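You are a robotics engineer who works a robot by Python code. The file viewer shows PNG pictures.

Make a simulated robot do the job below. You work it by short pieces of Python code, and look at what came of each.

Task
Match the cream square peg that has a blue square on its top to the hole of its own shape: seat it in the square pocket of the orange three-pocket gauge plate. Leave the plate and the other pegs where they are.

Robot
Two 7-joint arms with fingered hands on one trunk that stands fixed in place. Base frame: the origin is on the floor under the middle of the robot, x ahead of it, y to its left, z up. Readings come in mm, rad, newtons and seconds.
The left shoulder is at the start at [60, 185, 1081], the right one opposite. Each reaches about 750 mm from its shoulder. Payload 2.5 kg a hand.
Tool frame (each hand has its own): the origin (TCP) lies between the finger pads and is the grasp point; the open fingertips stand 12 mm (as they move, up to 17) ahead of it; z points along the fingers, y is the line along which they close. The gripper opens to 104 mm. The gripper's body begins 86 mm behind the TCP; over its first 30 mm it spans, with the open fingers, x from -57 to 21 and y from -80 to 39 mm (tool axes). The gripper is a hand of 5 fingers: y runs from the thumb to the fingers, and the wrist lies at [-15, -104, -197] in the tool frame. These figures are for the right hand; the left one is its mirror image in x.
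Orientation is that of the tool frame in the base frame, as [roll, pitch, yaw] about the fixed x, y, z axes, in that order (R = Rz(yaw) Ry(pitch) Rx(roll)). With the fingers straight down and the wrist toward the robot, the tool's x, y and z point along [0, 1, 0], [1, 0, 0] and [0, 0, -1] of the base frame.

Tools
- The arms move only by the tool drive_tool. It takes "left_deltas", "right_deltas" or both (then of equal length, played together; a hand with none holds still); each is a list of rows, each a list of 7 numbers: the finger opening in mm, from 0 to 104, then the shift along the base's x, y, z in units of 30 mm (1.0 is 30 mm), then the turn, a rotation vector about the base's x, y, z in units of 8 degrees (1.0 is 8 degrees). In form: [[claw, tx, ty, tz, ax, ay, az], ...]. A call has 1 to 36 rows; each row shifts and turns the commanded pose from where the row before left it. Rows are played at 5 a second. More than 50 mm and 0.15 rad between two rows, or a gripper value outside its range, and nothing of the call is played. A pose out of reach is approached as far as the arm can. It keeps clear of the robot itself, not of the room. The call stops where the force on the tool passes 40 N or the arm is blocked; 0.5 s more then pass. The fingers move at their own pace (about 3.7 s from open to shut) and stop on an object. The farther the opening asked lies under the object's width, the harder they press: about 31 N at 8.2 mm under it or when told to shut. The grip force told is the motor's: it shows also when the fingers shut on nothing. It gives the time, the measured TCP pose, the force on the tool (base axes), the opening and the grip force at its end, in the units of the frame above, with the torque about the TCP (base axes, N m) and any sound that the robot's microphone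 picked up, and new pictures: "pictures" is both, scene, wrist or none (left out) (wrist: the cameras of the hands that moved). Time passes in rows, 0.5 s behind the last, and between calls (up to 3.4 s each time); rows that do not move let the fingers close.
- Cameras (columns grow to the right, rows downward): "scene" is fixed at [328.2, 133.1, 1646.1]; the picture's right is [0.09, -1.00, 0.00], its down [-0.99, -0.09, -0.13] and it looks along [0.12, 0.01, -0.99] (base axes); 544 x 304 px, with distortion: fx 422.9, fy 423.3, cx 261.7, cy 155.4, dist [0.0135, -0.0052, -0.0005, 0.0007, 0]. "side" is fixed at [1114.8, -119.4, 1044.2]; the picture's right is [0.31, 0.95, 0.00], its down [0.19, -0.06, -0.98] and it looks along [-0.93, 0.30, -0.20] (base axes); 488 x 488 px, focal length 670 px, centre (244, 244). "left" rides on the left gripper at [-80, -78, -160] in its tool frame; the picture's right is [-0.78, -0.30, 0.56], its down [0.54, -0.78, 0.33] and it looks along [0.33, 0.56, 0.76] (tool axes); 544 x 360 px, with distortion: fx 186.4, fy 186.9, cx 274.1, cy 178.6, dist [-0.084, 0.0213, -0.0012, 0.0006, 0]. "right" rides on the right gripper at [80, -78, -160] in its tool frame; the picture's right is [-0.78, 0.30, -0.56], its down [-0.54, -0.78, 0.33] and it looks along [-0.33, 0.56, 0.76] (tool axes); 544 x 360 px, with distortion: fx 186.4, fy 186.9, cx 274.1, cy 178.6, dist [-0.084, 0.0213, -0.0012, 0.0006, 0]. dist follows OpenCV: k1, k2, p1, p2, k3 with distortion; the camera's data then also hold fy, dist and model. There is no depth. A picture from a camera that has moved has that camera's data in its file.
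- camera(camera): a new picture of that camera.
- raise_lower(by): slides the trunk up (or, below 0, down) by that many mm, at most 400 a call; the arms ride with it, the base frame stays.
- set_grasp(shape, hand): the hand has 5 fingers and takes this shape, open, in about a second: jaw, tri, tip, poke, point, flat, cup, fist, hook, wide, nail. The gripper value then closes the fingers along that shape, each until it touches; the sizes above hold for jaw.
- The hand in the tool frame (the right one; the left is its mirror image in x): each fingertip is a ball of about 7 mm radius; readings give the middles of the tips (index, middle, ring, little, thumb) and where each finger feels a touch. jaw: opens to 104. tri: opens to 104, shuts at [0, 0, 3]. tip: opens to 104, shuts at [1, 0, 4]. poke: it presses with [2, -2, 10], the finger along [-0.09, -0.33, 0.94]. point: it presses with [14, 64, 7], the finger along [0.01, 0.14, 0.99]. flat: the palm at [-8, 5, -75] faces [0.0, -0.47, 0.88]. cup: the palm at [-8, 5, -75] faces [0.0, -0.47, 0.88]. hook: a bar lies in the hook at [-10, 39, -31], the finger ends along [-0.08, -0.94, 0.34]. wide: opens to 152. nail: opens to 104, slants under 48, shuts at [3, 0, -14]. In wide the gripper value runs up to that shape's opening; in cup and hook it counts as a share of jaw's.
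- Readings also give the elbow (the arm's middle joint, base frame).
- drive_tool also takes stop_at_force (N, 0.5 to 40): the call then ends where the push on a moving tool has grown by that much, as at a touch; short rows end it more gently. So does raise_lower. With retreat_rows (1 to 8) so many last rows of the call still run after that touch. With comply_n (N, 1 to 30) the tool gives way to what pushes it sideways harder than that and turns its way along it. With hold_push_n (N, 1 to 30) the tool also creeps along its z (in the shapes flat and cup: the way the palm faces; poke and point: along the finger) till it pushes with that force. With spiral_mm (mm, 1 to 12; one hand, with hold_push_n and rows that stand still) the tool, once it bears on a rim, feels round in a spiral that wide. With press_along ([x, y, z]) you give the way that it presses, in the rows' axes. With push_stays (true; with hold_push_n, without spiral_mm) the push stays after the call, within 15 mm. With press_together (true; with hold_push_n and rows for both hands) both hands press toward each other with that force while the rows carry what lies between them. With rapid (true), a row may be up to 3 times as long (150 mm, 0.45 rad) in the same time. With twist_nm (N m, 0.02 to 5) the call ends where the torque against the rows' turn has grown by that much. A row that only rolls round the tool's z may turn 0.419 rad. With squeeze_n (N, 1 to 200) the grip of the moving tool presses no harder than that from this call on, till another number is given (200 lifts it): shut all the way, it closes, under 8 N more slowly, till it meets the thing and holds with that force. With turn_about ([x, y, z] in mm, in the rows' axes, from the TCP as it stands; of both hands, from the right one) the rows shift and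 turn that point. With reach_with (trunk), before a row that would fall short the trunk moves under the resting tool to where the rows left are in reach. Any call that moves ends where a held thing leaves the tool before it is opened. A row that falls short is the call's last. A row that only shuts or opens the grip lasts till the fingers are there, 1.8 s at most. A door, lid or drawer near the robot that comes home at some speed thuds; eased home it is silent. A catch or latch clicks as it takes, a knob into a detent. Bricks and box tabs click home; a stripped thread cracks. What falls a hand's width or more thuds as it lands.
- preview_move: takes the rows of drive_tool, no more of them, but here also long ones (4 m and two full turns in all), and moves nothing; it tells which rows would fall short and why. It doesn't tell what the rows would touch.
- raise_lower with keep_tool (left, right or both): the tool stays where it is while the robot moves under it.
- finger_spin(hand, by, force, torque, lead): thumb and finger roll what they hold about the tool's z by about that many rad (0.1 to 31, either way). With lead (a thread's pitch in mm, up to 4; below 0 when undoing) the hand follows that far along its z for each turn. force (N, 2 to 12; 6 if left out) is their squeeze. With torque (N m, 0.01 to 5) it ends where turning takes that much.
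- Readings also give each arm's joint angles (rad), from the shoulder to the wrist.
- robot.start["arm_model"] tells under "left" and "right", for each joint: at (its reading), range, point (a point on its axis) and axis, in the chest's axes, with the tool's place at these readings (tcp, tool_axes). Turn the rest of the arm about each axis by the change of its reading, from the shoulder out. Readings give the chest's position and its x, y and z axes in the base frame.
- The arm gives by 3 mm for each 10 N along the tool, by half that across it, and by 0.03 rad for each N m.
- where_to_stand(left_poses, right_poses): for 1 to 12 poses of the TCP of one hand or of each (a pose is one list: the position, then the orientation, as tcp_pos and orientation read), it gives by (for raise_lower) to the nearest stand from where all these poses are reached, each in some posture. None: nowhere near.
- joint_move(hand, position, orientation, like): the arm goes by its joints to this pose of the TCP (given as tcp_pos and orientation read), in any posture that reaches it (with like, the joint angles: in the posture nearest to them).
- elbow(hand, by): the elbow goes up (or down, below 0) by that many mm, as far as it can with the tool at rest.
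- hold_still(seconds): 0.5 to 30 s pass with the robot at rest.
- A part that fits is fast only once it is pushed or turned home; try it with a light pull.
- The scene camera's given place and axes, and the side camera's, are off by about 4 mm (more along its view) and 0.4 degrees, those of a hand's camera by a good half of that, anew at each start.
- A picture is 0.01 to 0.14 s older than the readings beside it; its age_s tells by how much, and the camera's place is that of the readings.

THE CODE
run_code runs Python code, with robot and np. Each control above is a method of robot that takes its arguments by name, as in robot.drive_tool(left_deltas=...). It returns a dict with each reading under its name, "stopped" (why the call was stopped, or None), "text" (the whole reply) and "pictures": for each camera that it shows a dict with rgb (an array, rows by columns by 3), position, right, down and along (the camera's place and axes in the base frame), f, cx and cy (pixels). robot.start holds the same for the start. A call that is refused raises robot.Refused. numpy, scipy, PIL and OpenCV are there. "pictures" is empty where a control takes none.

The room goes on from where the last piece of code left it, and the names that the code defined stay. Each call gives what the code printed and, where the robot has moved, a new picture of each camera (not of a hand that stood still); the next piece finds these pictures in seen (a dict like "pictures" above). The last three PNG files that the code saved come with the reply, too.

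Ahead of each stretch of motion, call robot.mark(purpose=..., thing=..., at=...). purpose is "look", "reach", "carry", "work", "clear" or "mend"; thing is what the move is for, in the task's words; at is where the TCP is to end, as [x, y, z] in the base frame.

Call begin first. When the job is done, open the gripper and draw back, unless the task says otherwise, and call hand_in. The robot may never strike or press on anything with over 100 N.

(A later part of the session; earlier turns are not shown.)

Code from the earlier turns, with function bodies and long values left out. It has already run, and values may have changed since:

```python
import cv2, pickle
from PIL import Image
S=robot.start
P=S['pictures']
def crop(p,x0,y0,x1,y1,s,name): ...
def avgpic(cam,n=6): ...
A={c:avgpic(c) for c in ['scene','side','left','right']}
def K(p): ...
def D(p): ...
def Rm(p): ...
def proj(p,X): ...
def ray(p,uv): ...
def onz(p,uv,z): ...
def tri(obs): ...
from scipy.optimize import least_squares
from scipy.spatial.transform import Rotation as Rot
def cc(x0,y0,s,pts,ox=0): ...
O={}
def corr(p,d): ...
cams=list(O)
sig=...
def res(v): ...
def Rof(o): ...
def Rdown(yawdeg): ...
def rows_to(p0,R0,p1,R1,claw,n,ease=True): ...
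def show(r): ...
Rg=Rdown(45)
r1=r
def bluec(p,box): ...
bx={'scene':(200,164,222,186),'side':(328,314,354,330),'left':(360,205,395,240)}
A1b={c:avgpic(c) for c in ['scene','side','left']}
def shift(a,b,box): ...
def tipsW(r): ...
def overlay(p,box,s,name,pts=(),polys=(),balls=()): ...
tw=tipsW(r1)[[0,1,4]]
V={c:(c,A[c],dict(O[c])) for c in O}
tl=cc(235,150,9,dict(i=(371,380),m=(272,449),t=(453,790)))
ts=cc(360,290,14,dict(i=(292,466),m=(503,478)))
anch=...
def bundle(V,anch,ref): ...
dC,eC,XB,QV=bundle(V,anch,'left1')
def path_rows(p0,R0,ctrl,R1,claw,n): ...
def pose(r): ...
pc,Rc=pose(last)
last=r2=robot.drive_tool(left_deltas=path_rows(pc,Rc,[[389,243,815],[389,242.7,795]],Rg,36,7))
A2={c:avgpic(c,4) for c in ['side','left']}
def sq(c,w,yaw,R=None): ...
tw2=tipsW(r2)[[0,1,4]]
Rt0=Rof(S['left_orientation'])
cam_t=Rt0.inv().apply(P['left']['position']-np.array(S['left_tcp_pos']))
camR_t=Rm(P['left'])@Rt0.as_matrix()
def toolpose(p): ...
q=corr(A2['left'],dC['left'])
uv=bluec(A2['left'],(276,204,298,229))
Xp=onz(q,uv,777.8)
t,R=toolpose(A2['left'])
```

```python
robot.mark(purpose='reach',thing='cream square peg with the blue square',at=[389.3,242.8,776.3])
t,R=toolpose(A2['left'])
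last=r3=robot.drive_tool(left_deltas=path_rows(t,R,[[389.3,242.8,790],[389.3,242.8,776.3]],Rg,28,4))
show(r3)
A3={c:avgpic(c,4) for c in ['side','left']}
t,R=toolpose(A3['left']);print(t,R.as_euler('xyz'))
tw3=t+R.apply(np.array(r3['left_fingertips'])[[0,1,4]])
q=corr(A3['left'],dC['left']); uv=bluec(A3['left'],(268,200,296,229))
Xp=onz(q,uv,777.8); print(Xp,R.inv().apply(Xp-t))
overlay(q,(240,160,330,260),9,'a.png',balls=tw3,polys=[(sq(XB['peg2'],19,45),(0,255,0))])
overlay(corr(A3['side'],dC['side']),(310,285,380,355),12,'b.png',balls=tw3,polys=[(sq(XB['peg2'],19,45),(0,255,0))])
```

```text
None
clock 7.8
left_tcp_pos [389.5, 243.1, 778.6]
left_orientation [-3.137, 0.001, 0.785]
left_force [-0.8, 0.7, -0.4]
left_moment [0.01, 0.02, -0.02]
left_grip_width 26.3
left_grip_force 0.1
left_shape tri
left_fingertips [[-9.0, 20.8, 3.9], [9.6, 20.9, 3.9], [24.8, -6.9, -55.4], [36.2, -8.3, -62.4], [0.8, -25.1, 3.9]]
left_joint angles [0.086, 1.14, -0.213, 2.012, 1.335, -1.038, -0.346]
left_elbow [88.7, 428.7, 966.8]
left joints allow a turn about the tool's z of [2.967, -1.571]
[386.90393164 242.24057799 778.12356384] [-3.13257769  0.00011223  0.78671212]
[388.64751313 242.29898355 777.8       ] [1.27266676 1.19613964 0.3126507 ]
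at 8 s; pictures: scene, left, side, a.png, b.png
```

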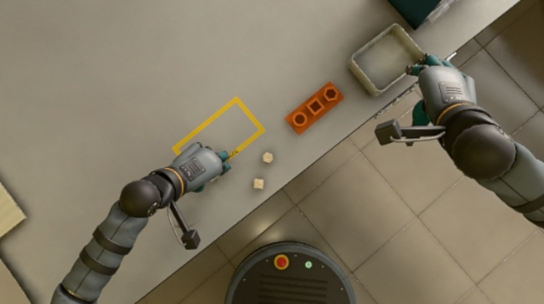

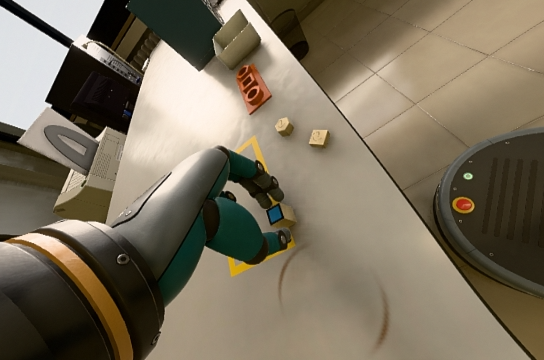

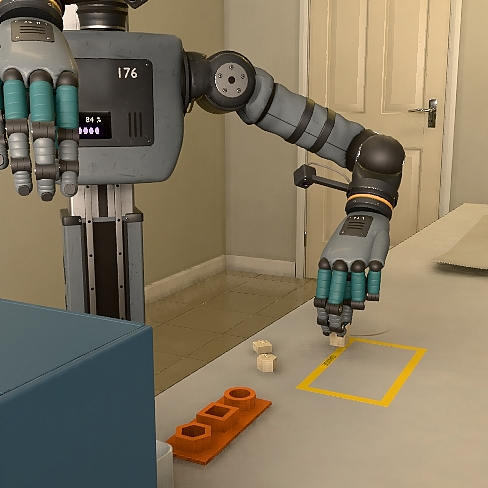

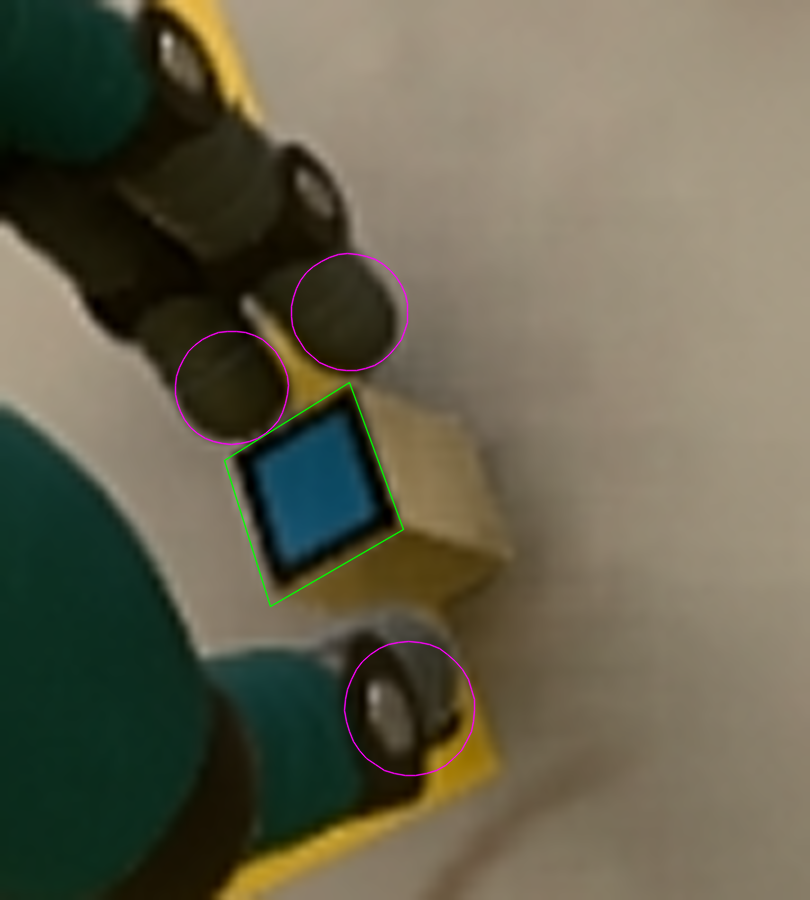

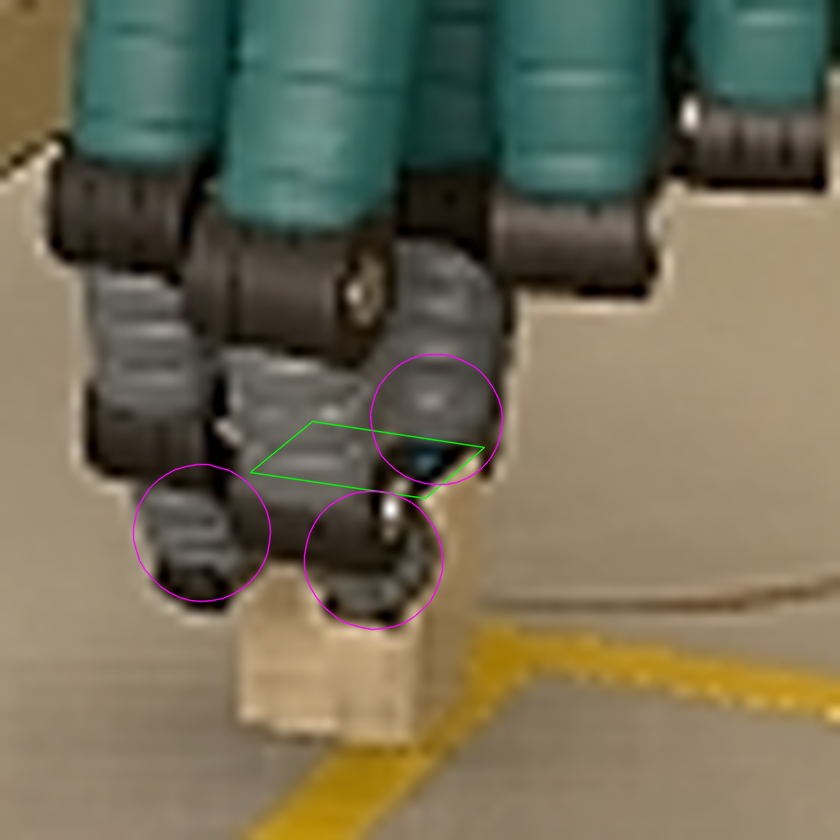

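```python
t,R=toolpose(seen['left']);print(t,R.as_euler('xyz'))
last=r=robot.hold_still(seconds=0.5); print(r['text'])
A3={c:avgpic(c,4) for c in ['left','side']}
t,R=toolpose(A3['left']);print(t,R.as_euler('xyz'))
tw3=t+R.apply(np.array(r['left_fingertips'])[[0,1,4]])
q=corr(A3['left'],dC['left']); uv=bluec(A3['left'],(262,200,296,229))
Xp=onz(q,uv,777.8); print(Xp,R.inv().apply(Xp-t))
overlay(q,(240,160,330,260),9,'a.png',balls=tw3,polys=[(sq(XB['peg2'],19,45),(0,255,0))])
overlay(corr(A3['side'],dC['side']),(310,285,380,355),12,'b.png',balls=tw3,polys=[(sq(XB['peg2'],19,45),(0,255,0))])
print(robot.preview_move(left_deltas=[[28,0,0,0,0,0,0]])['text'],tipsW(r).round(1))
```

```text
[386.90393164 242.24057799 778.12356384] [-3.13257769  0.00011223  0.78671212]
clock: 8.3
left_tcp_pos: [389.4, 243.0, 778.9]
left_orientation: [-3.137, 0.001, 0.785]
left_force: [0.6, -0.3, 0.5]
left_mean force: [-0.13, 0.1, 0.28]
left_moment: [0.02, -0.02, 0.0]
left_grip_width: 27.4
left_grip_force: 0.1
left_shape: tri
left_fingertips: [[-9.0, 20.8, 3.9], [9.6, 20.9, 3.9], [24.8, -6.9, -55.4], [36.2, -8.3, -62.4], [0.2, -22.4, 2.4]]
left_joint angles: [0.086, 1.141, -0.213, 2.012, 1.335, -1.038, -0.346]
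left_elbow: [88.7, 428.7, 966.8]
right_tcp_pos: [518.8, -95.4, 983.3]
right_orientation: [-3.139, 0.0, 1.571]
right_force: [0.1, 0.4, 0.4]
right_mean force: [-0.11, 0.25, -0.29]
right_moment: [0.0, -0.01, 0.01]
right_grip_width: 103.8
right_grip_force: 0.1
right_shape: jaw
right_fingertips: [[6.2, 58.3, 3.9], [-10.9, 59.5, 3.1], [-28.2, 58.9, 0.4], [-43.3, 56.8, -18.6], [0.5, -58.8, 1.6]]
right_joint angles: [1.66, 0.607, -1.307, 1.714, -2.026, 1.562, -2.094]
right_elbow: [291.5, -321.3, 1104.0]
trunk travel left (down, up): [-636.0, 214.0]
chest position: [4.0, 0.5, 1080.3]
chest axes: [[1.0, 0.0, -0.0035], [0.0, 1.0, -0.0009], [0.0035, 0.0009, 1.0]]
[386.89562443 242.09187002 778.38525808] [-3.13334385  0.00006356  0.78700935]
[388.65410157 242.18001593 777.8       ] [1.30389221 1.18799152 0.57539538]
every row is in reach
left fingertips at the last pose, as now bent (base frame): [[398.0, 221.0, 774.0], [410.0, 233.0, 774.0], [402.0, 264.0, 833.0], [409.0, 273.0, 840.0], [374.0, 258.0, 775.0]] [[397.7 221.9 774.9]
 [410.9 235.  774.9]
 [402.3 265.3 834.3]
 [409.4 274.3 841.3]
 [373.7 259.  776.6]]
at 8 s; pictures: scene, side, a.png, b.png
```

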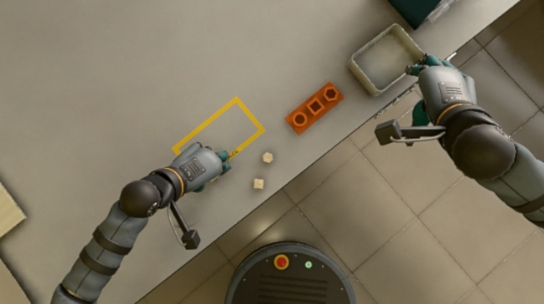

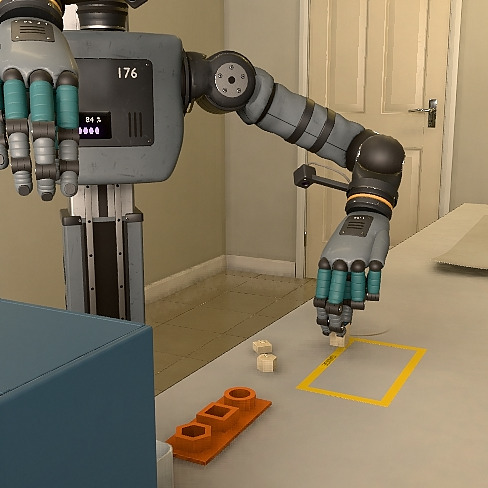

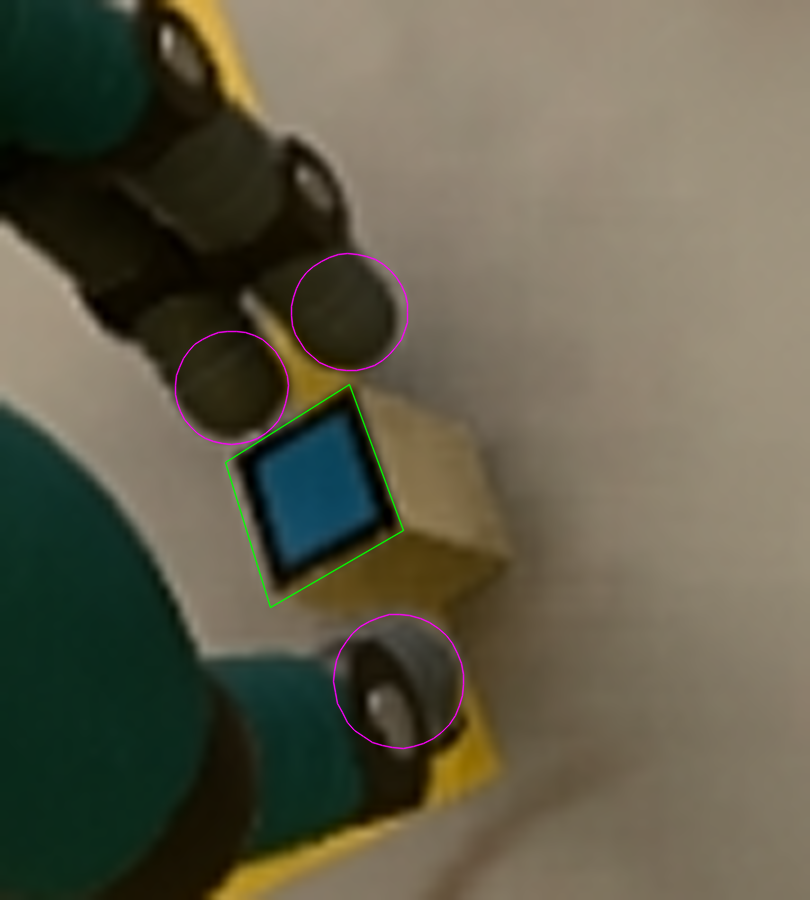

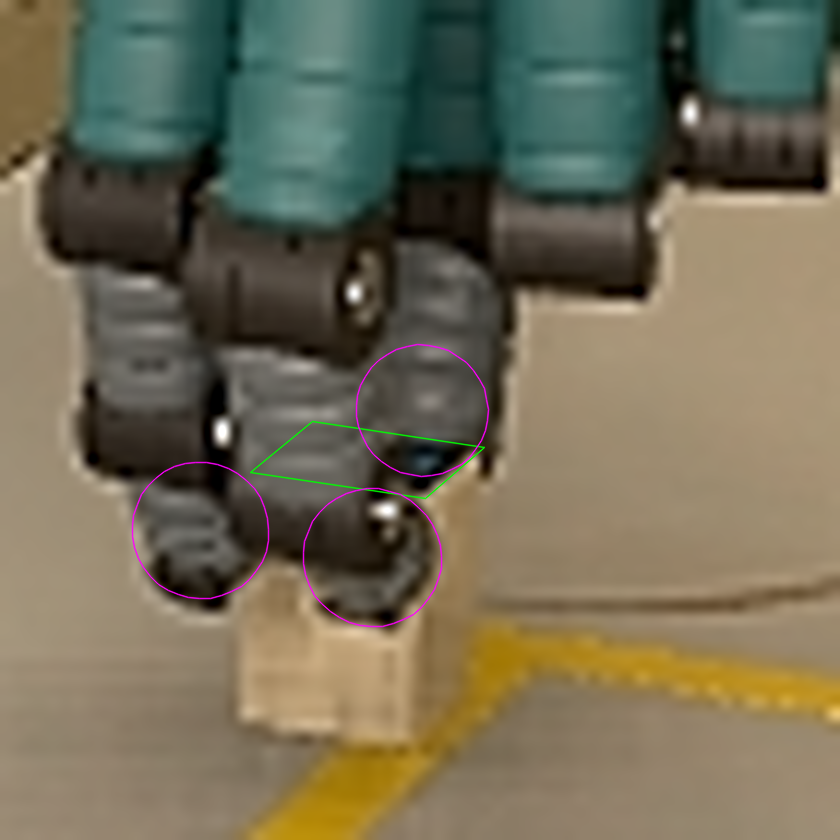

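```python
robot.mark(purpose='reach',thing='cream square peg with the blue square',at=[390,242.8,776.3])
last=r4=robot.drive_tool(left_deltas=[[28,0.7/30,-0.1/30,-2.5/30,0,0,0],[28,0,0,0,0,0,0],[0,0,0,0,0,0,0],[0,0,0,0,0,0,0]],squeeze_n=14)
show(r4)
A4={c:avgpic(c,4) for c in ['left','side']}
t,R=toolpose(A4['left']);print(t,R.as_euler('xyz'))
tw4=t+R.apply(np.array(r4['left_fingertips'])[[0,1,4]])
q=corr(A4['left'],dC['left']); uv=bluec(A4['left'],(262,200,296,229))
Xp=onz(q,uv,777.8); print(Xp,R.inv().apply(Xp-t))
overlay(q,(240,160,330,260),9,'a.png',balls=tw4,polys=[(sq(XB['peg2'],19,45),(0,255,0))])
overlay(corr(A4['side'],dC['side']),(310,285,380,355),12,'b.png',balls=tw4,polys=[(sq(XB['peg2'],19,45),(0,255,0))])
```

```text
None
clock 10.3
left_tcp_pos [389.4, 242.4, 775.5]
left_orientation [-3.137, 0.001, 0.785]
left_force [-0.2, 0.0, -0.8]
left_mean force [0.01, -0.16, 0.3]
left_moment [0.0, 0.03, 0.02]
left_grip_width 14.0
left_grip_force 13.8
left_shape tri
left_fingertips [[-10.0, 13.5, 3.7], [8.5, 13.7, 4.2], [25.4, -6.6, -61.2], [36.1, -8.5, -66.8], [0.3, -15.1, 2.5]]
left_touch [[-9.0, 8.0, 3.8], [9.1, 9.7, 3.2], None, None, [0.2, -10.0, 2.4]]
left_joint angles [0.087, 1.133, -0.22, 2.004, 1.33, -1.035, -0.353]
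left_elbow [89.8, 429.3, 962.4]
left joints allow a turn about the tool's z of [2.967, -1.571]
[389.13089673 242.60351743 774.61141691] [-3.13501204 -0.00118586  0.78572788]
[388.77704315 243.97119242 777.8       ] [ 0.72106203 -1.23801881 -3.17965223]
at 10 s; pictures: scene, left, side, a.png, b.png
```

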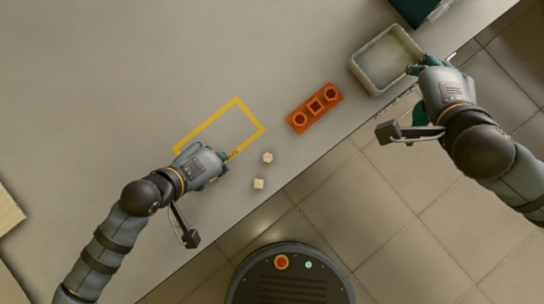

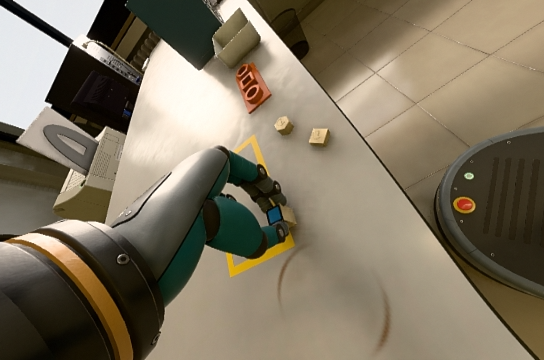

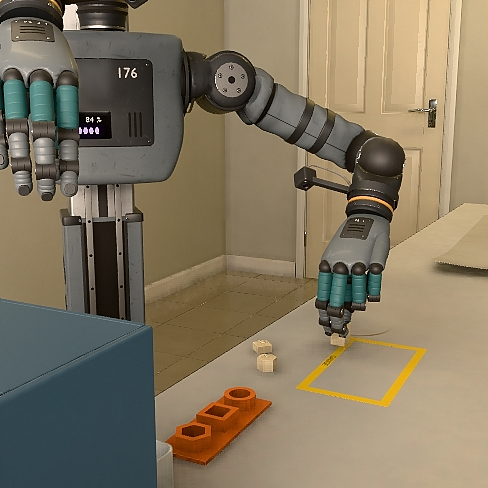

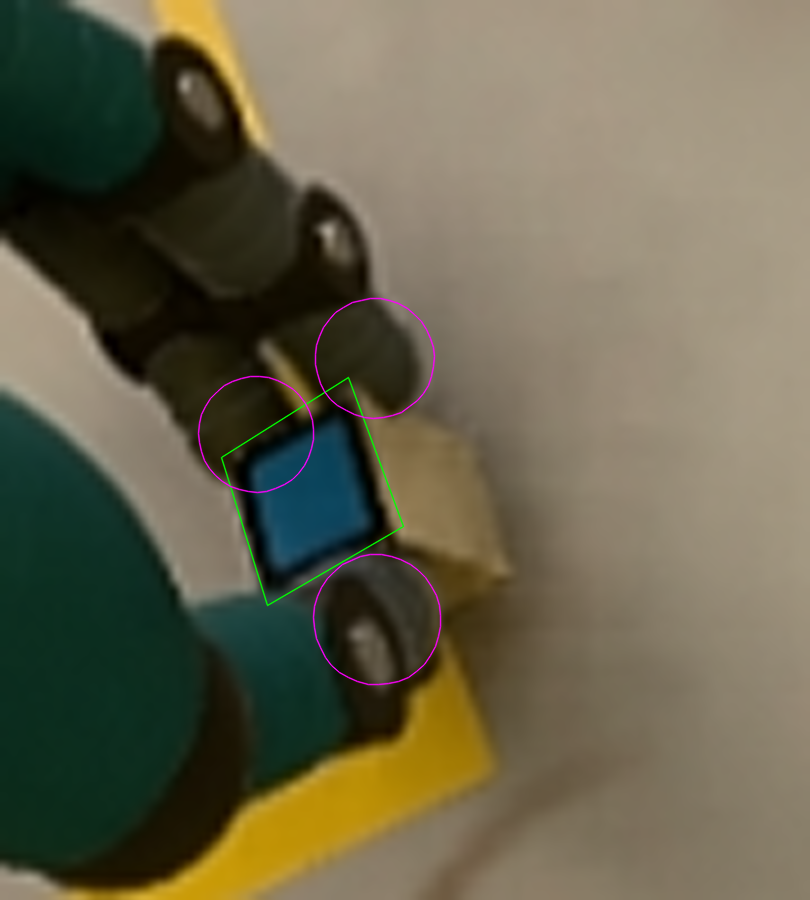

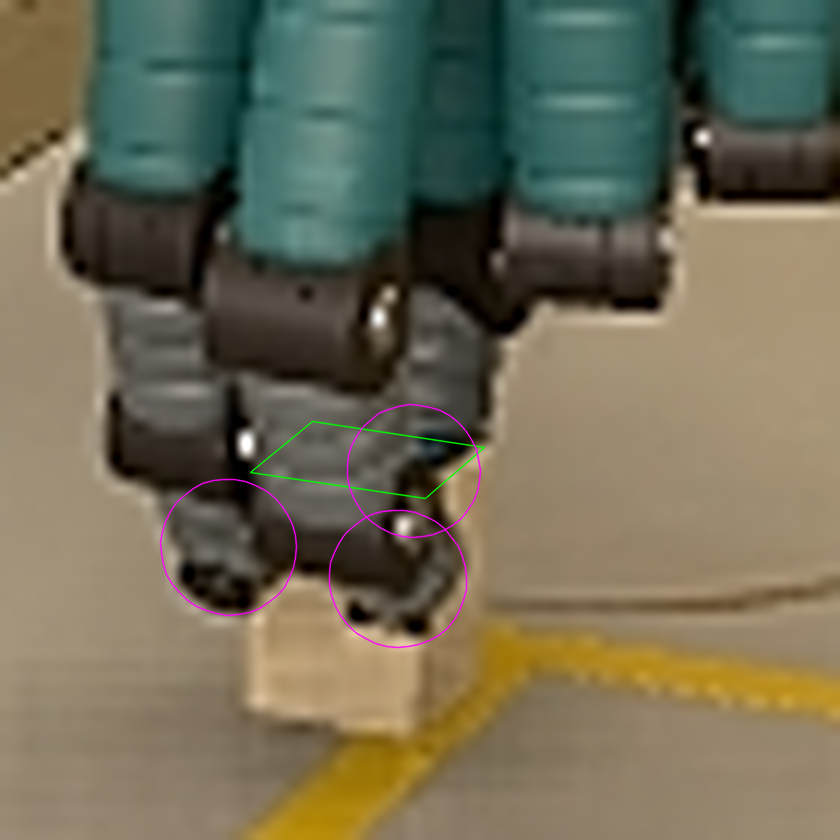

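```python
robot.mark(purpose='carry',thing='cream square peg with the blue square',at=[557,36,801])
pc,Rc=pose(last)
rows=path_rows(pc,Rc,[[389.4,242.4,850],[557,36,850],[557,36,801]],Rg,0,16)
print(robot.preview_move(left_deltas=rows)['text'])
last=r5=robot.drive_tool(left_deltas=rows)
show(r5)
A5={c:avgpic(c,6) for c in ['left','side','right','scene']}
t,R=toolpose(A5['left']);print(t,R.as_euler('xyz'))
polys=[([XB[a+k] for k in 'TRBL'],(0,255,255)) for a in 'iop']
overlay(corr(A5['left'],dC['left']),(245,165,345,275),9,'a.png',polys=polys)
overlay(corr(A5['side'],dC['side']),(175,350,265,450),10,'b.png',polys=polys)
overlay(corr(A5['right'],dC['right']),(105,140,205,220),10,'c.png',polys=polys)
```

```text
every row is in reach
left fingertips at the last pose, as now bent (base frame): [[561.0, 20.0, 797.0], [573.0, 31.0, 797.0], [570.0, 58.0, 863.0], [577.0, 67.0, 868.0], [547.0, 46.0, 798.0]]
None
clock 14.3
left_tcp_pos [555.6, 36.3, 800.9]
left_orientation [-3.14, -0.007, 0.784]
left_force [0.4, -0.7, -0.6]
left_moment [-0.02, -0.01, 0.01]
left_grip_width 13.9
left_grip_force 14.1
left_shape tri
left_fingertips [[-10.0, 13.5, 3.7], [7.4, 13.7, 3.6], [25.1, -5.5, -64.7], [37.2, -6.4, -70.8], [0.3, -15.1, 2.5]]
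left_touch [[-8.9, 7.1, 4.5], [9.3, 9.7, 3.4], None, None, [0.0, -9.4, 3.0]]
left_joint angles [0.93, 0.298, -0.747, 1.314, 0.883, -1.244, -0.168]
left_elbow [276.8, 248.9, 935.4]
left joints allow a turn about the tool's z of [0.698, -1.92]
[554.85861349  34.97631183 801.26065637] [-3.13768413 -0.00672457  0.78617053]
at 14 s; pictures: scene, left, side, a.png, b.png, c.png
```

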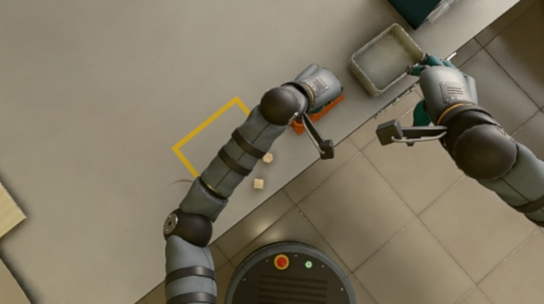

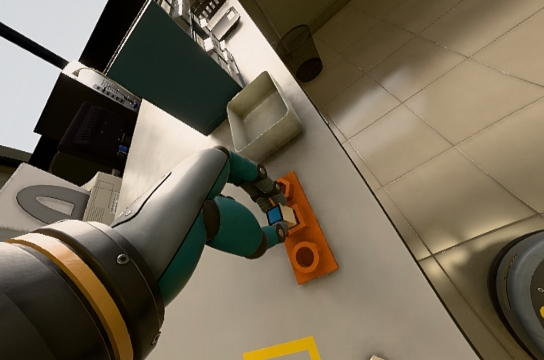

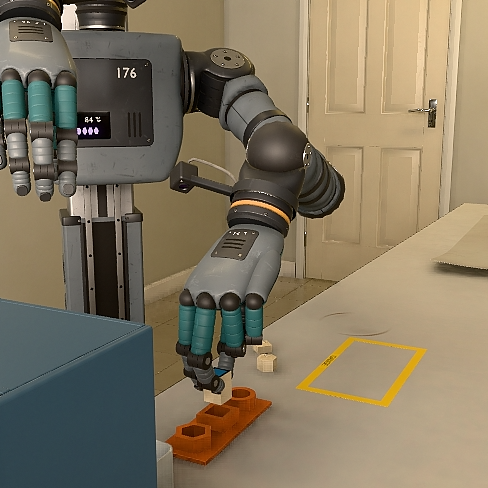

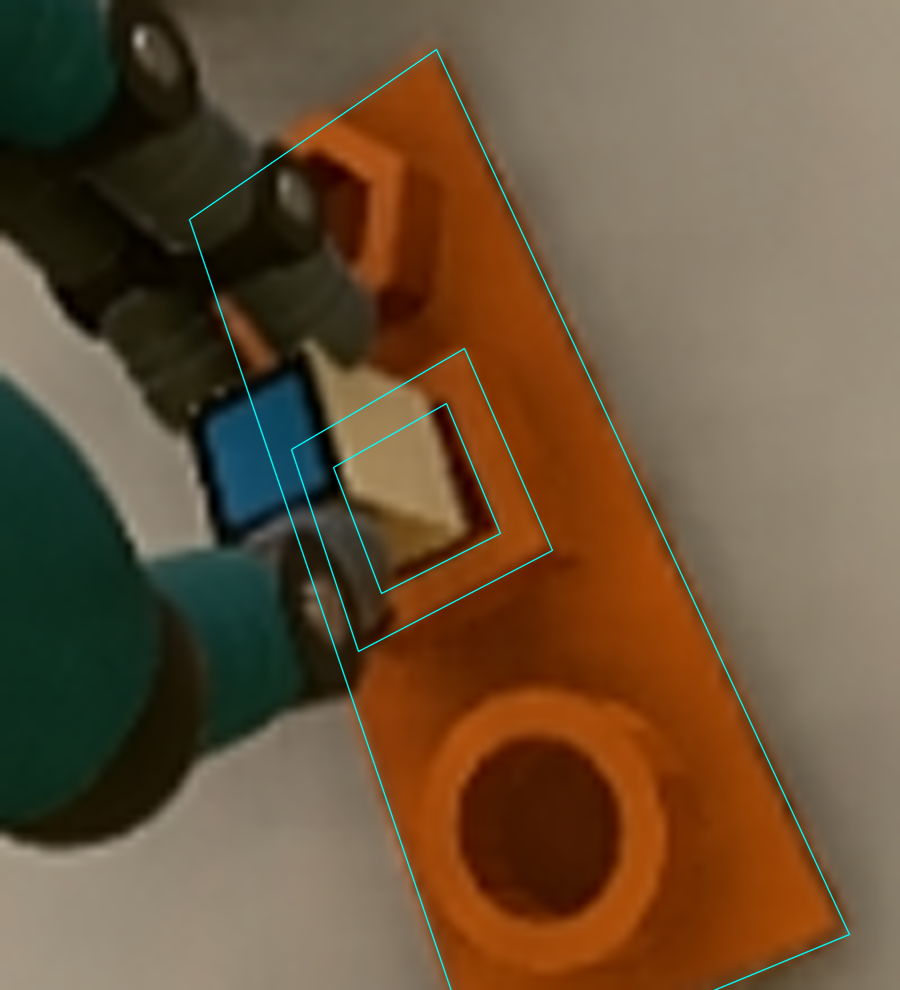

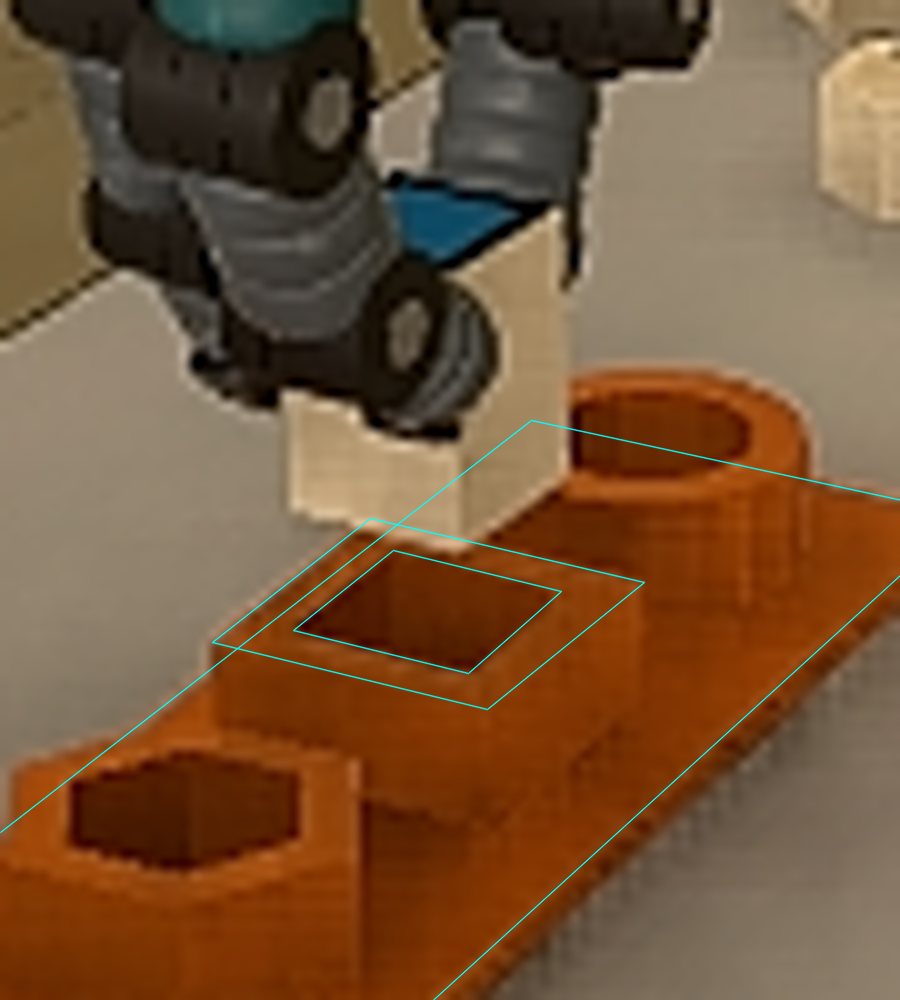

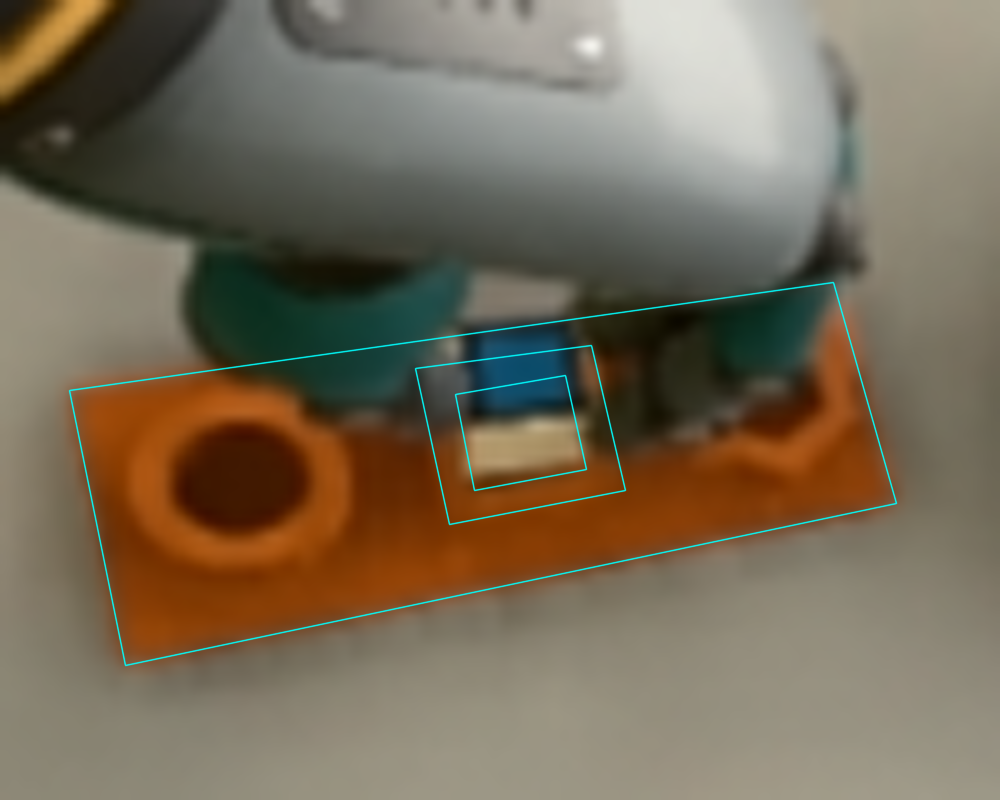

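```python
from scipy.ndimage import map_coordinates, gaussian_filter1d
names=dict(px=557.2,py=35.85,pz=766.,pyaw=45.,wi=19.2,wo=29.5,ri=10.,ro=15.,pitch=43.9,
           gx=555.5,gy=36.5,gz=776.,ga=0.,gb=0.,gc=0.,w=18.8,h=27.3,wb=13.3,
           c0=0.,c1=0.,c2=0.,c3=0.,c4=0.,c5=0.)
def plateT(m): return np.array([m['px'],m['py'],m['pz']]),Rot.from_euler('z',m['pyaw'],degrees=True)
def pegT(m): return np.array([m['gx'],m['gy'],m['gz']]),Rot.from_euler('z',45,degrees=True)*Rot.from_rotvec(np.radians([m['ga'],m['gb'],m['gc']]))
def edgepts(m,e,t):
    kind,a,b=e[:3]; t=np.asarray(t)[:,None]
    if kind in('ri','ro'):
        ang=np.radians(a+(b-a)*t[:,0]); L=np.c_[m[kind]*np.cos(ang),m['pitch']+m[kind]*np.sin(ang),0*ang]; o,R=plateT(m); return o+R.apply(L)
    L=np.array(a,float)*(1-t)+np.array(b,float)*t
    if kind in('wi','wo'): o,R=plateT(m); return o+R.apply(L*[m[kind]/2,m[kind]/2,12])
    o,R=pegT(m); return o+R.apply(L*[m[kind]/2,m[kind]/2,m['h']])
def camof(m,v):
    c,p=v[0],v[1]
    if c=='left':
        q=corr(p,dC['left']); piv=np.array([557,36,770.]); dR=Rot.from_rotvec(np.radians([m['c3'],m['c4'],m['c5']]))
        q['position']=piv+dR.apply(q['position']-piv)+[m['c0'],m['c1'],m['c2']]
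        for k in('right','down','along'): q[k]=dR.apply(q[k])
        return q
    return corr(p,dC[c])
def measure(m,views,rng):
    M=[]
    for vi,v in enumerate(views):
        q=camof(m,v); img=v[1]['f32']
        for e in v[2]:
            t0,t1=e[3:5]; ends=proj(q,edgepts(m,e,np.linspace(t0,t1,9))); Lpx=np.linalg.norm(np.diff(ends,axis=0),axis=1).sum()
            n=max(2,int(round(Lpx/3.5))); bs=np.linspace(t0,t1,n+1)
            for i in range(n):
                ts=np.linspace(bs[i],bs[i+1],9); uv=proj(q,edgepts(m,e,ts)); d=uv[-1]-uv[0]; d/=np.linalg.norm(d); nn=np.array([-d[1],d[0]])
                ss=np.arange(-rng-1.5,rng+1.501,.05); G=uv[:,None,:]+ss[None,:,None]*nn
                prof=np.stack([map_coordinates(v[3][k],[G[...,1],G[...,0]],order=3,prefilter=False).mean(0) for k in range(3)],1)
                g=np.linalg.norm(gaussian_filter1d(prof,6,axis=0,order=1),axis=1)/.05
                ok=np.abs(ss)<=rng; j=np.argmax(np.where(ok,g,0))
                if abs(ss[j])<rng-.06 and g[j]>8: M.append((vi,e,ts[4],uv[4]+ss[j]*nn,nn,g[j]))
    return M
from scipy.ndimage import spline_filter
def mkview(c,p,E): return (c,p,E,[spline_filter(p['f32'][...,k],3) for k in range(3)])
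def fit(m0,prior,views,rngs=(2,1.2,.8,.8)):
    m=dict(m0); ks=list(prior)
    for rng in rngs:
        M=measure(m,views,rng); G={}
        for x in M: G.setdefault((x[0],x[1]),[]).append(x)
        def res(x):
            mm={**m,**dict(zip(ks,x))}; Q=[camof(mm,v) for v in views]; r=[]
            for (vi,e),L in G.items():
                uv=proj(Q[vi],edgepts(mm,e,[l[2] for l in L])); r+=list(((uv-np.array([l[3] for l in L]))*np.array([l[4] for l in L])).sum(1)/.2)
            return np.r_[r,[(mm[k]-m0[k])/prior[k] for k in ks]]
        s=least_squares(res,[m[k] for k in ks],loss='soft_l1',diff_step=None); m.update(zip(ks,s.x))
    sd=np.sqrt(np.diag(np.linalg.inv(s.jac.T@s.jac)))
    print('n',len(M),'rms px',(np.sqrt(np.mean(s.fun[:len(M)]**2))*.2).round(3)); print({k:(round(float(m[k]),2),round(float(d),2)) for k,d in zip(ks,sd)})
    o,R=plateT(m);g,Rg_=pegT(m); print('peg bottom in pocket frame',R.inv().apply(g-o).round(2),'base',(g-o).round(2),'rot',np.degrees((R.inv()*Rg_).as_rotvec()).round(2))
    return m,M
def drawfit(m,M,views,vi,box,s,name):
    v=views[vi];q=camof(m,v);x0,y0,x1,y1=box
    im=cv2.resize(np.ascontiguousarray(v[1]['rgb'][y0:y1,x0:x1]),None,fx=s,fy=s,interpolation=cv2.INTER_CUBIC)
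    T=lambda uv:np.round((uv-[x0,y0]+.5)*s-.5).astype(np.int32)
    for e in v[2]: cv2.polylines(im,[T(proj(q,edgepts(m,e,np.linspace(e[3],e[4],30))))],False,(0,255,0),1,cv2.LINE_AA)
    for x in M:
        if x[0]==vi: cv2.circle(im,tuple(map(int,T(x[3]))),2,(255,0,255),-1)
    Image.fromarray(im).save(name)
def ring(kind,z,t0=.12,t1=.88): 
    c=[(-1,-1,z),(1,-1,z),(1,1,z),(-1,1,z)]; return [(kind,c[i],c[(i+1)%4],t0,t1) for i in range(4)]
EL_peg=[('w',(-1,-1,0),(-1,1,0),.1,.9),('w',(-1,1,0),(1,1,0),.1,.6),('w',(-1,1,0),(-1,1,1),.1,.7),('w',(-1,-1,0),(-1,-1,1),.06,.35)]+ring('wb',1,.15,.85)
EL_pl=[('wi',(-1,-1,0),(-1,1,0),.15,.88),('wi',(-1,1,0),(1,1,0),.1,.5),('ri',0,360,0,1),('ro',-80,20,0,1)]
ES_peg=[('w',(-1,-1,0),(1,-1,0),.08,.92),('w',(1,-1,0),(1,1,0),.1,.9),('w',(-1,-1,0),(-1,-1,1),.05,.35),('w',(1,-1,0),(1,-1,1),.05,.3),('w',(1,1,0),(1,1,1),.05,.65),('wb',(1,1,1),(1,-1,1),.2,.8),('wb',(1,1,1),(-1,1,1),.2,.85)]
ES_pl=ring('wi',0)+[('ri',0,360,0,1),('wo',(-1,-1,0),(1,-1,0),.1,.9),('wo',(1,-1,0),(1,1,0),.1,.9),('wo',(-1,-1,0),(-1,1,0),.1,.9),('ro',30,170,0,1)]
views=[mkview('left',A5['left'],EL_peg+EL_pl),mkview('side',A5['side'],ES_peg+ring('wi',0)),mkview('side',A['side'],ES_pl),mkview('right',A['right'],[])]
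views=views[:3]
m0=dict(names); m0.update(c0=1.,c1=.3,gx=555.6,gy=36.2,gz=777.)
prior=dict(px=.5,py=.5,pz=.5,pyaw=.15,wi=2,wo=2,ri=2,ro=2,pitch=.2,gx=10,gy=10,gz=10,ga=10,gb=10,gc=10,w=1,h=.5,wb=2,c0=2,c1=2,c2=2,c3=.25,c4=.25,c5=.25)
m5,M5=fit(m0,prior,views)
drawfit(m5,M5,views,0,(255,190,335,280),11,'a.png');drawfit(m5,M5,views,1,(190,360,260,430),14,'b.png');drawfit(m5,M5,views,2,(190,380,262,430),14,'c.png')
```

```text
n 134 rms px 0.1
{'px': (557.43, 0.47), 'py': (36.0, 0.15), 'pz': (765.96, 0.23), 'pyaw': (45.14, 0.12), 'wi': (19.11, 0.12), 'wo': (29.42, 0.16), 'ri': (10.51, 0.06), 'ro': (15.72, 0.11), 'pitch': (44.08, 0.14), 'gx': (554.93, 0.52), 'gy': (36.88, 0.18), 'gz': (776.51, 0.26), 'ga': (1.07, 0.55), 'gb': (-0.67, 0.35), 'gc': (-4.02, 0.44), 'w': (18.89, 0.12), 'h': (27.01, 0.14), 'wb': (17.6, 0.18), 'c0': (-0.51, 0.67), 'c1': (0.36, 0.2), 'c2': (0.12, 0.84), 'c3': (-0.33, 0.3), 'c4': (0.09, 0.26), 'c5': (0.09, 0.21)}
peg bottom in pocket frame [-1.14  2.4  10.56] base [-2.5   0.88 10.56] rot [ 1.07 -0.67 -4.17]
at 14 s; pictures: a.png, b.png, c.png
```

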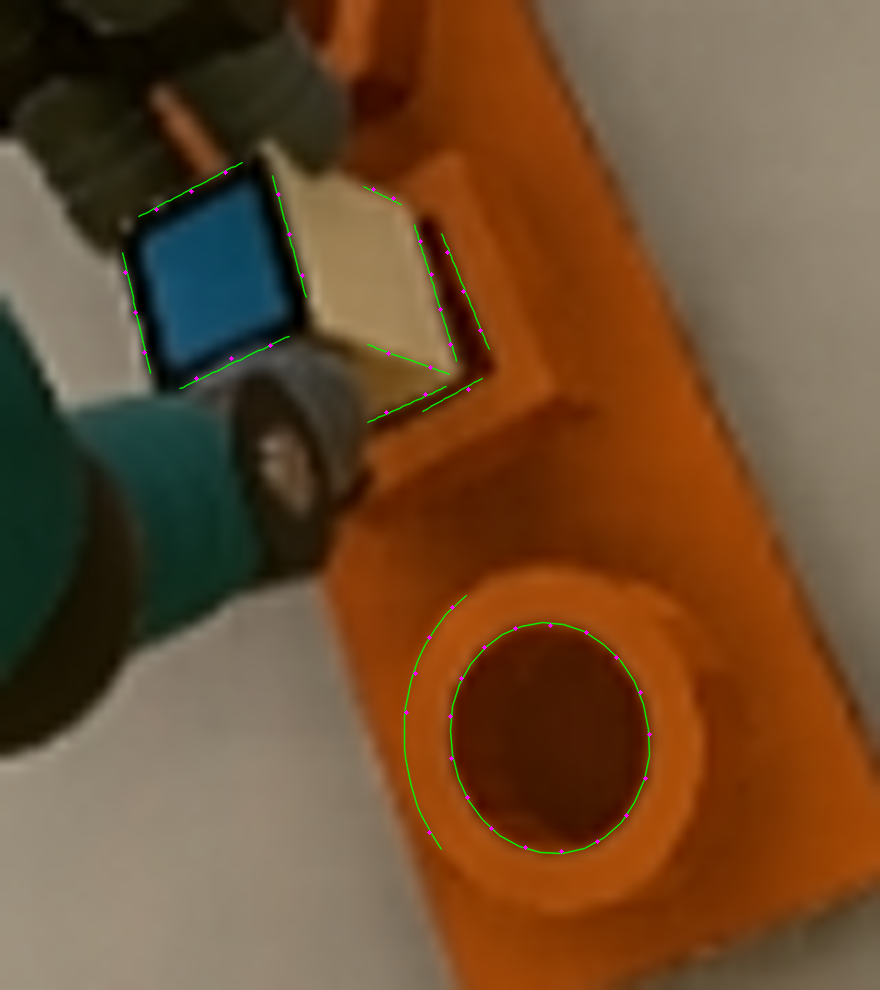

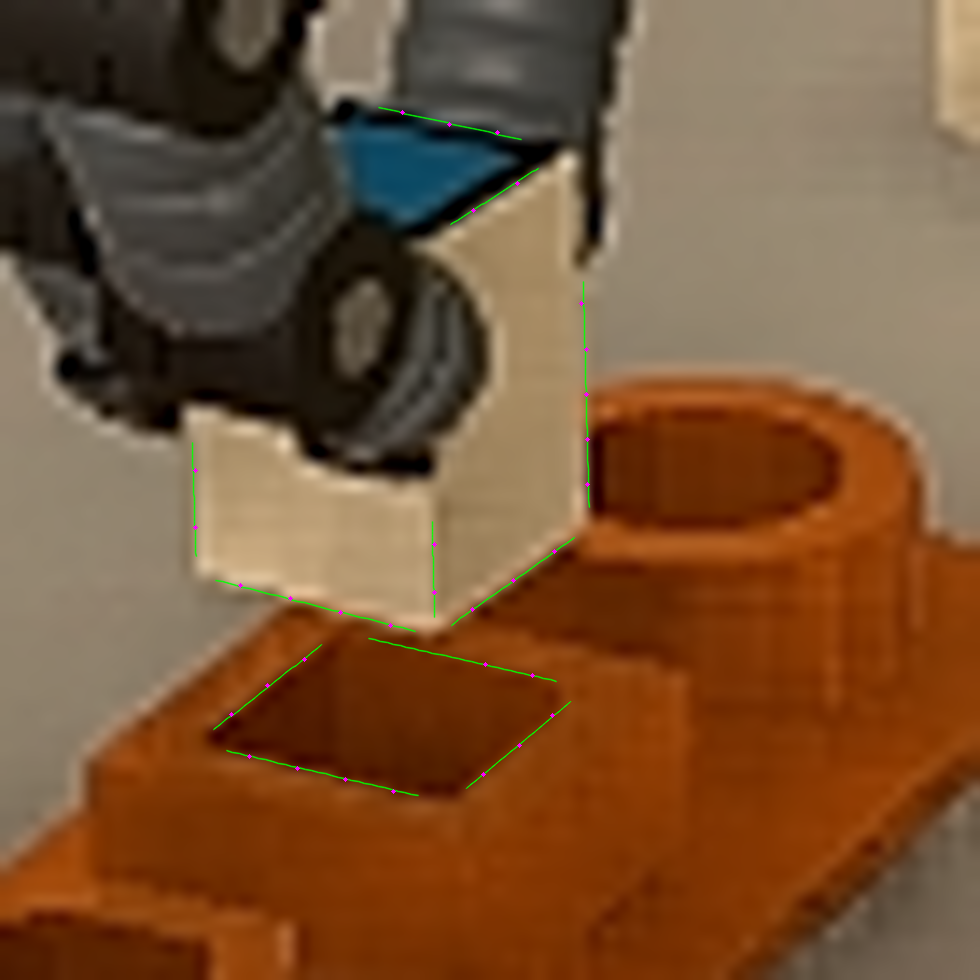

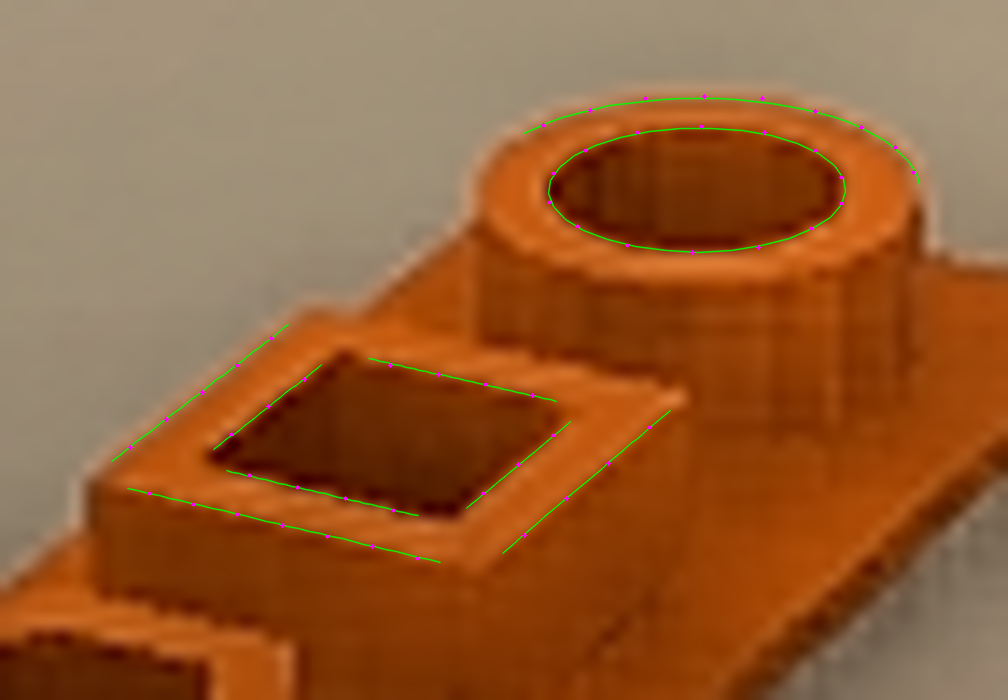

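```python
def correction(m,height,gain_t=1.0,gain_y=1.0):
    o,R=plateT(m);g,Rp=pegT(m); rv=(R*Rp.inv()).as_rotvec()*[gain_t,gain_t,gain_y]; dR=Rot.from_rotvec(rv)
    lever=np.array([0,0,-24.5]); d=o+[0,0,height]-g-(dR.apply(lever)-lever)
    return d,np.degrees(rv)
d,rv=correction(m5,2.5,0.9); print(d,rv)
robot.mark(purpose='carry',thing='cream square peg with the blue square',at=list(map(float,(pose(last)[0]+d).round(1))))
last=r6=robot.drive_tool(left_deltas=[[0]+list(map(float,d*k/30))+list(map(float,rv*k/8)) for k in (.25,.35,.27,.13)])
show(r6)
def remeasure(mprev,d,rv,EL=None,ES=None,n=6):
    Ax={c:avgpic(c,n) for c in ['left','side']}
    m0=dict(mprev); g,Rp=pegT(mprev); dR=Rot.from_rotvec(np.radians(rv)); lever=np.array([0,0,-24.5]); g=g+d+dR.apply(lever)-lever
    a=np.degrees((Rot.from_euler('z',-45,degrees=True)*dR*Rp).as_rotvec())
    m0.update(gx=g[0],gy=g[1],gz=g[2],ga=a[0],gb=a[1],gc=a[2],c0=0,c1=0,c2=0,c3=0,c4=0,c5=0)
    for k in ('px','py','pz','pyaw','wi','wo','ri','ro','pitch','w','h','wb'): m0[k]=m5[k]
    vs=[mkview('left',Ax['left'],EL),mkview('side',Ax['side'],ES),views[2]]
    pr=dict(prior); pr.update(w=.1,h=.1,wb=.15,ri=.06,ro=.1,wi=.1)
    m,M=fit(m0,pr,vs,(1.8,1.2,.8,.8))
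    drawfit(m,M,vs,0,(250,185,330,275),11,'a.png');drawfit(m,M,vs,1,(190,365,260,435),14,'b.png')
    return m,Ax
EL2=EL_peg+[('ri',0,360,0,1),('ro',-60,20,0,1),('wo',(-1,-1,0),(-1,1,0),.1,.9),('wo',(-1,1,0),(1,1,0),.08,.5)]
ES2=ES_peg+[('wi',(-1,-1,0),(1,-1,0),.12,.88)]
m6,A6=remeasure(m5,d,rv,EL2,ES2)
```

```text
[ 2.37651616 -0.41523919 -8.06077979] [-1.10382738 -0.2545986   4.16513799]
None
clock 15.3
left_tcp_pos [559.2, 35.3, 793.0]
left_orientation [3.127, 0.008, 0.853]
left_force [0.0, -0.2, 0.5]
left_moment [-0.01, -0.02, -0.01]
left_grip_width 13.9
left_grip_force 14.4
left_shape tri
left_fingertips [[-10.0, 13.5, 3.7], [7.4, 13.7, 3.6], [25.1, -5.5, -64.7], [37.2, -6.4, -70.8], [0.3, -15.1, 2.5]]
left_touch [[-8.6, 7.5, 3.1], [9.0, 11.2, 2.9], None, None, [0.0, -10.2, 3.4]]
left_joint angles [0.902, 0.297, -0.744, 1.323, 0.834, -1.211, -0.096]
left_elbow [275.6, 249.1, 929.3]
left joints allow a turn about the tool's z of [0.873, -1.92]
n 128 rms px 0.099
{'px': (557.45, 0.41), 'py': (35.99, 0.13), 'pz': (765.98, 0.2), 'pyaw': (45.2, 0.11), 'wi': (19.08, 0.09), 'wo': (29.44, 0.15), 'ri': (10.52, 0.04), 'ro': (15.76, 0.08), 'pitch': (44.07, 0.11), 'gx': (557.82, 0.46), 'gy': (36.16, 0.16), 'gz': (768.5, 0.23), 'ga': (0.08, 0.46), 'gb': (-0.04, 0.33), 'gc': (-0.52, 0.48), 'w': (18.87, 0.08), 'h': (26.98, 0.08), 'wb': (17.63, 0.11), 'c0': (-1.0, 0.54), 'c1': (-0.99, 0.16), 'c2': (0.31, 0.63), 'c3': (-0.07, 0.22), 'c4': (0.04, 0.24), 'c5': (0.06, 0.18)}
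peg bottom in pocket frame [ 0.38 -0.14  2.53] base [0.37 0.17 2.53] rot [ 0.08 -0.04 -0.72]
at 15 s; pictures: scene, left, side, a.png, b.png
```

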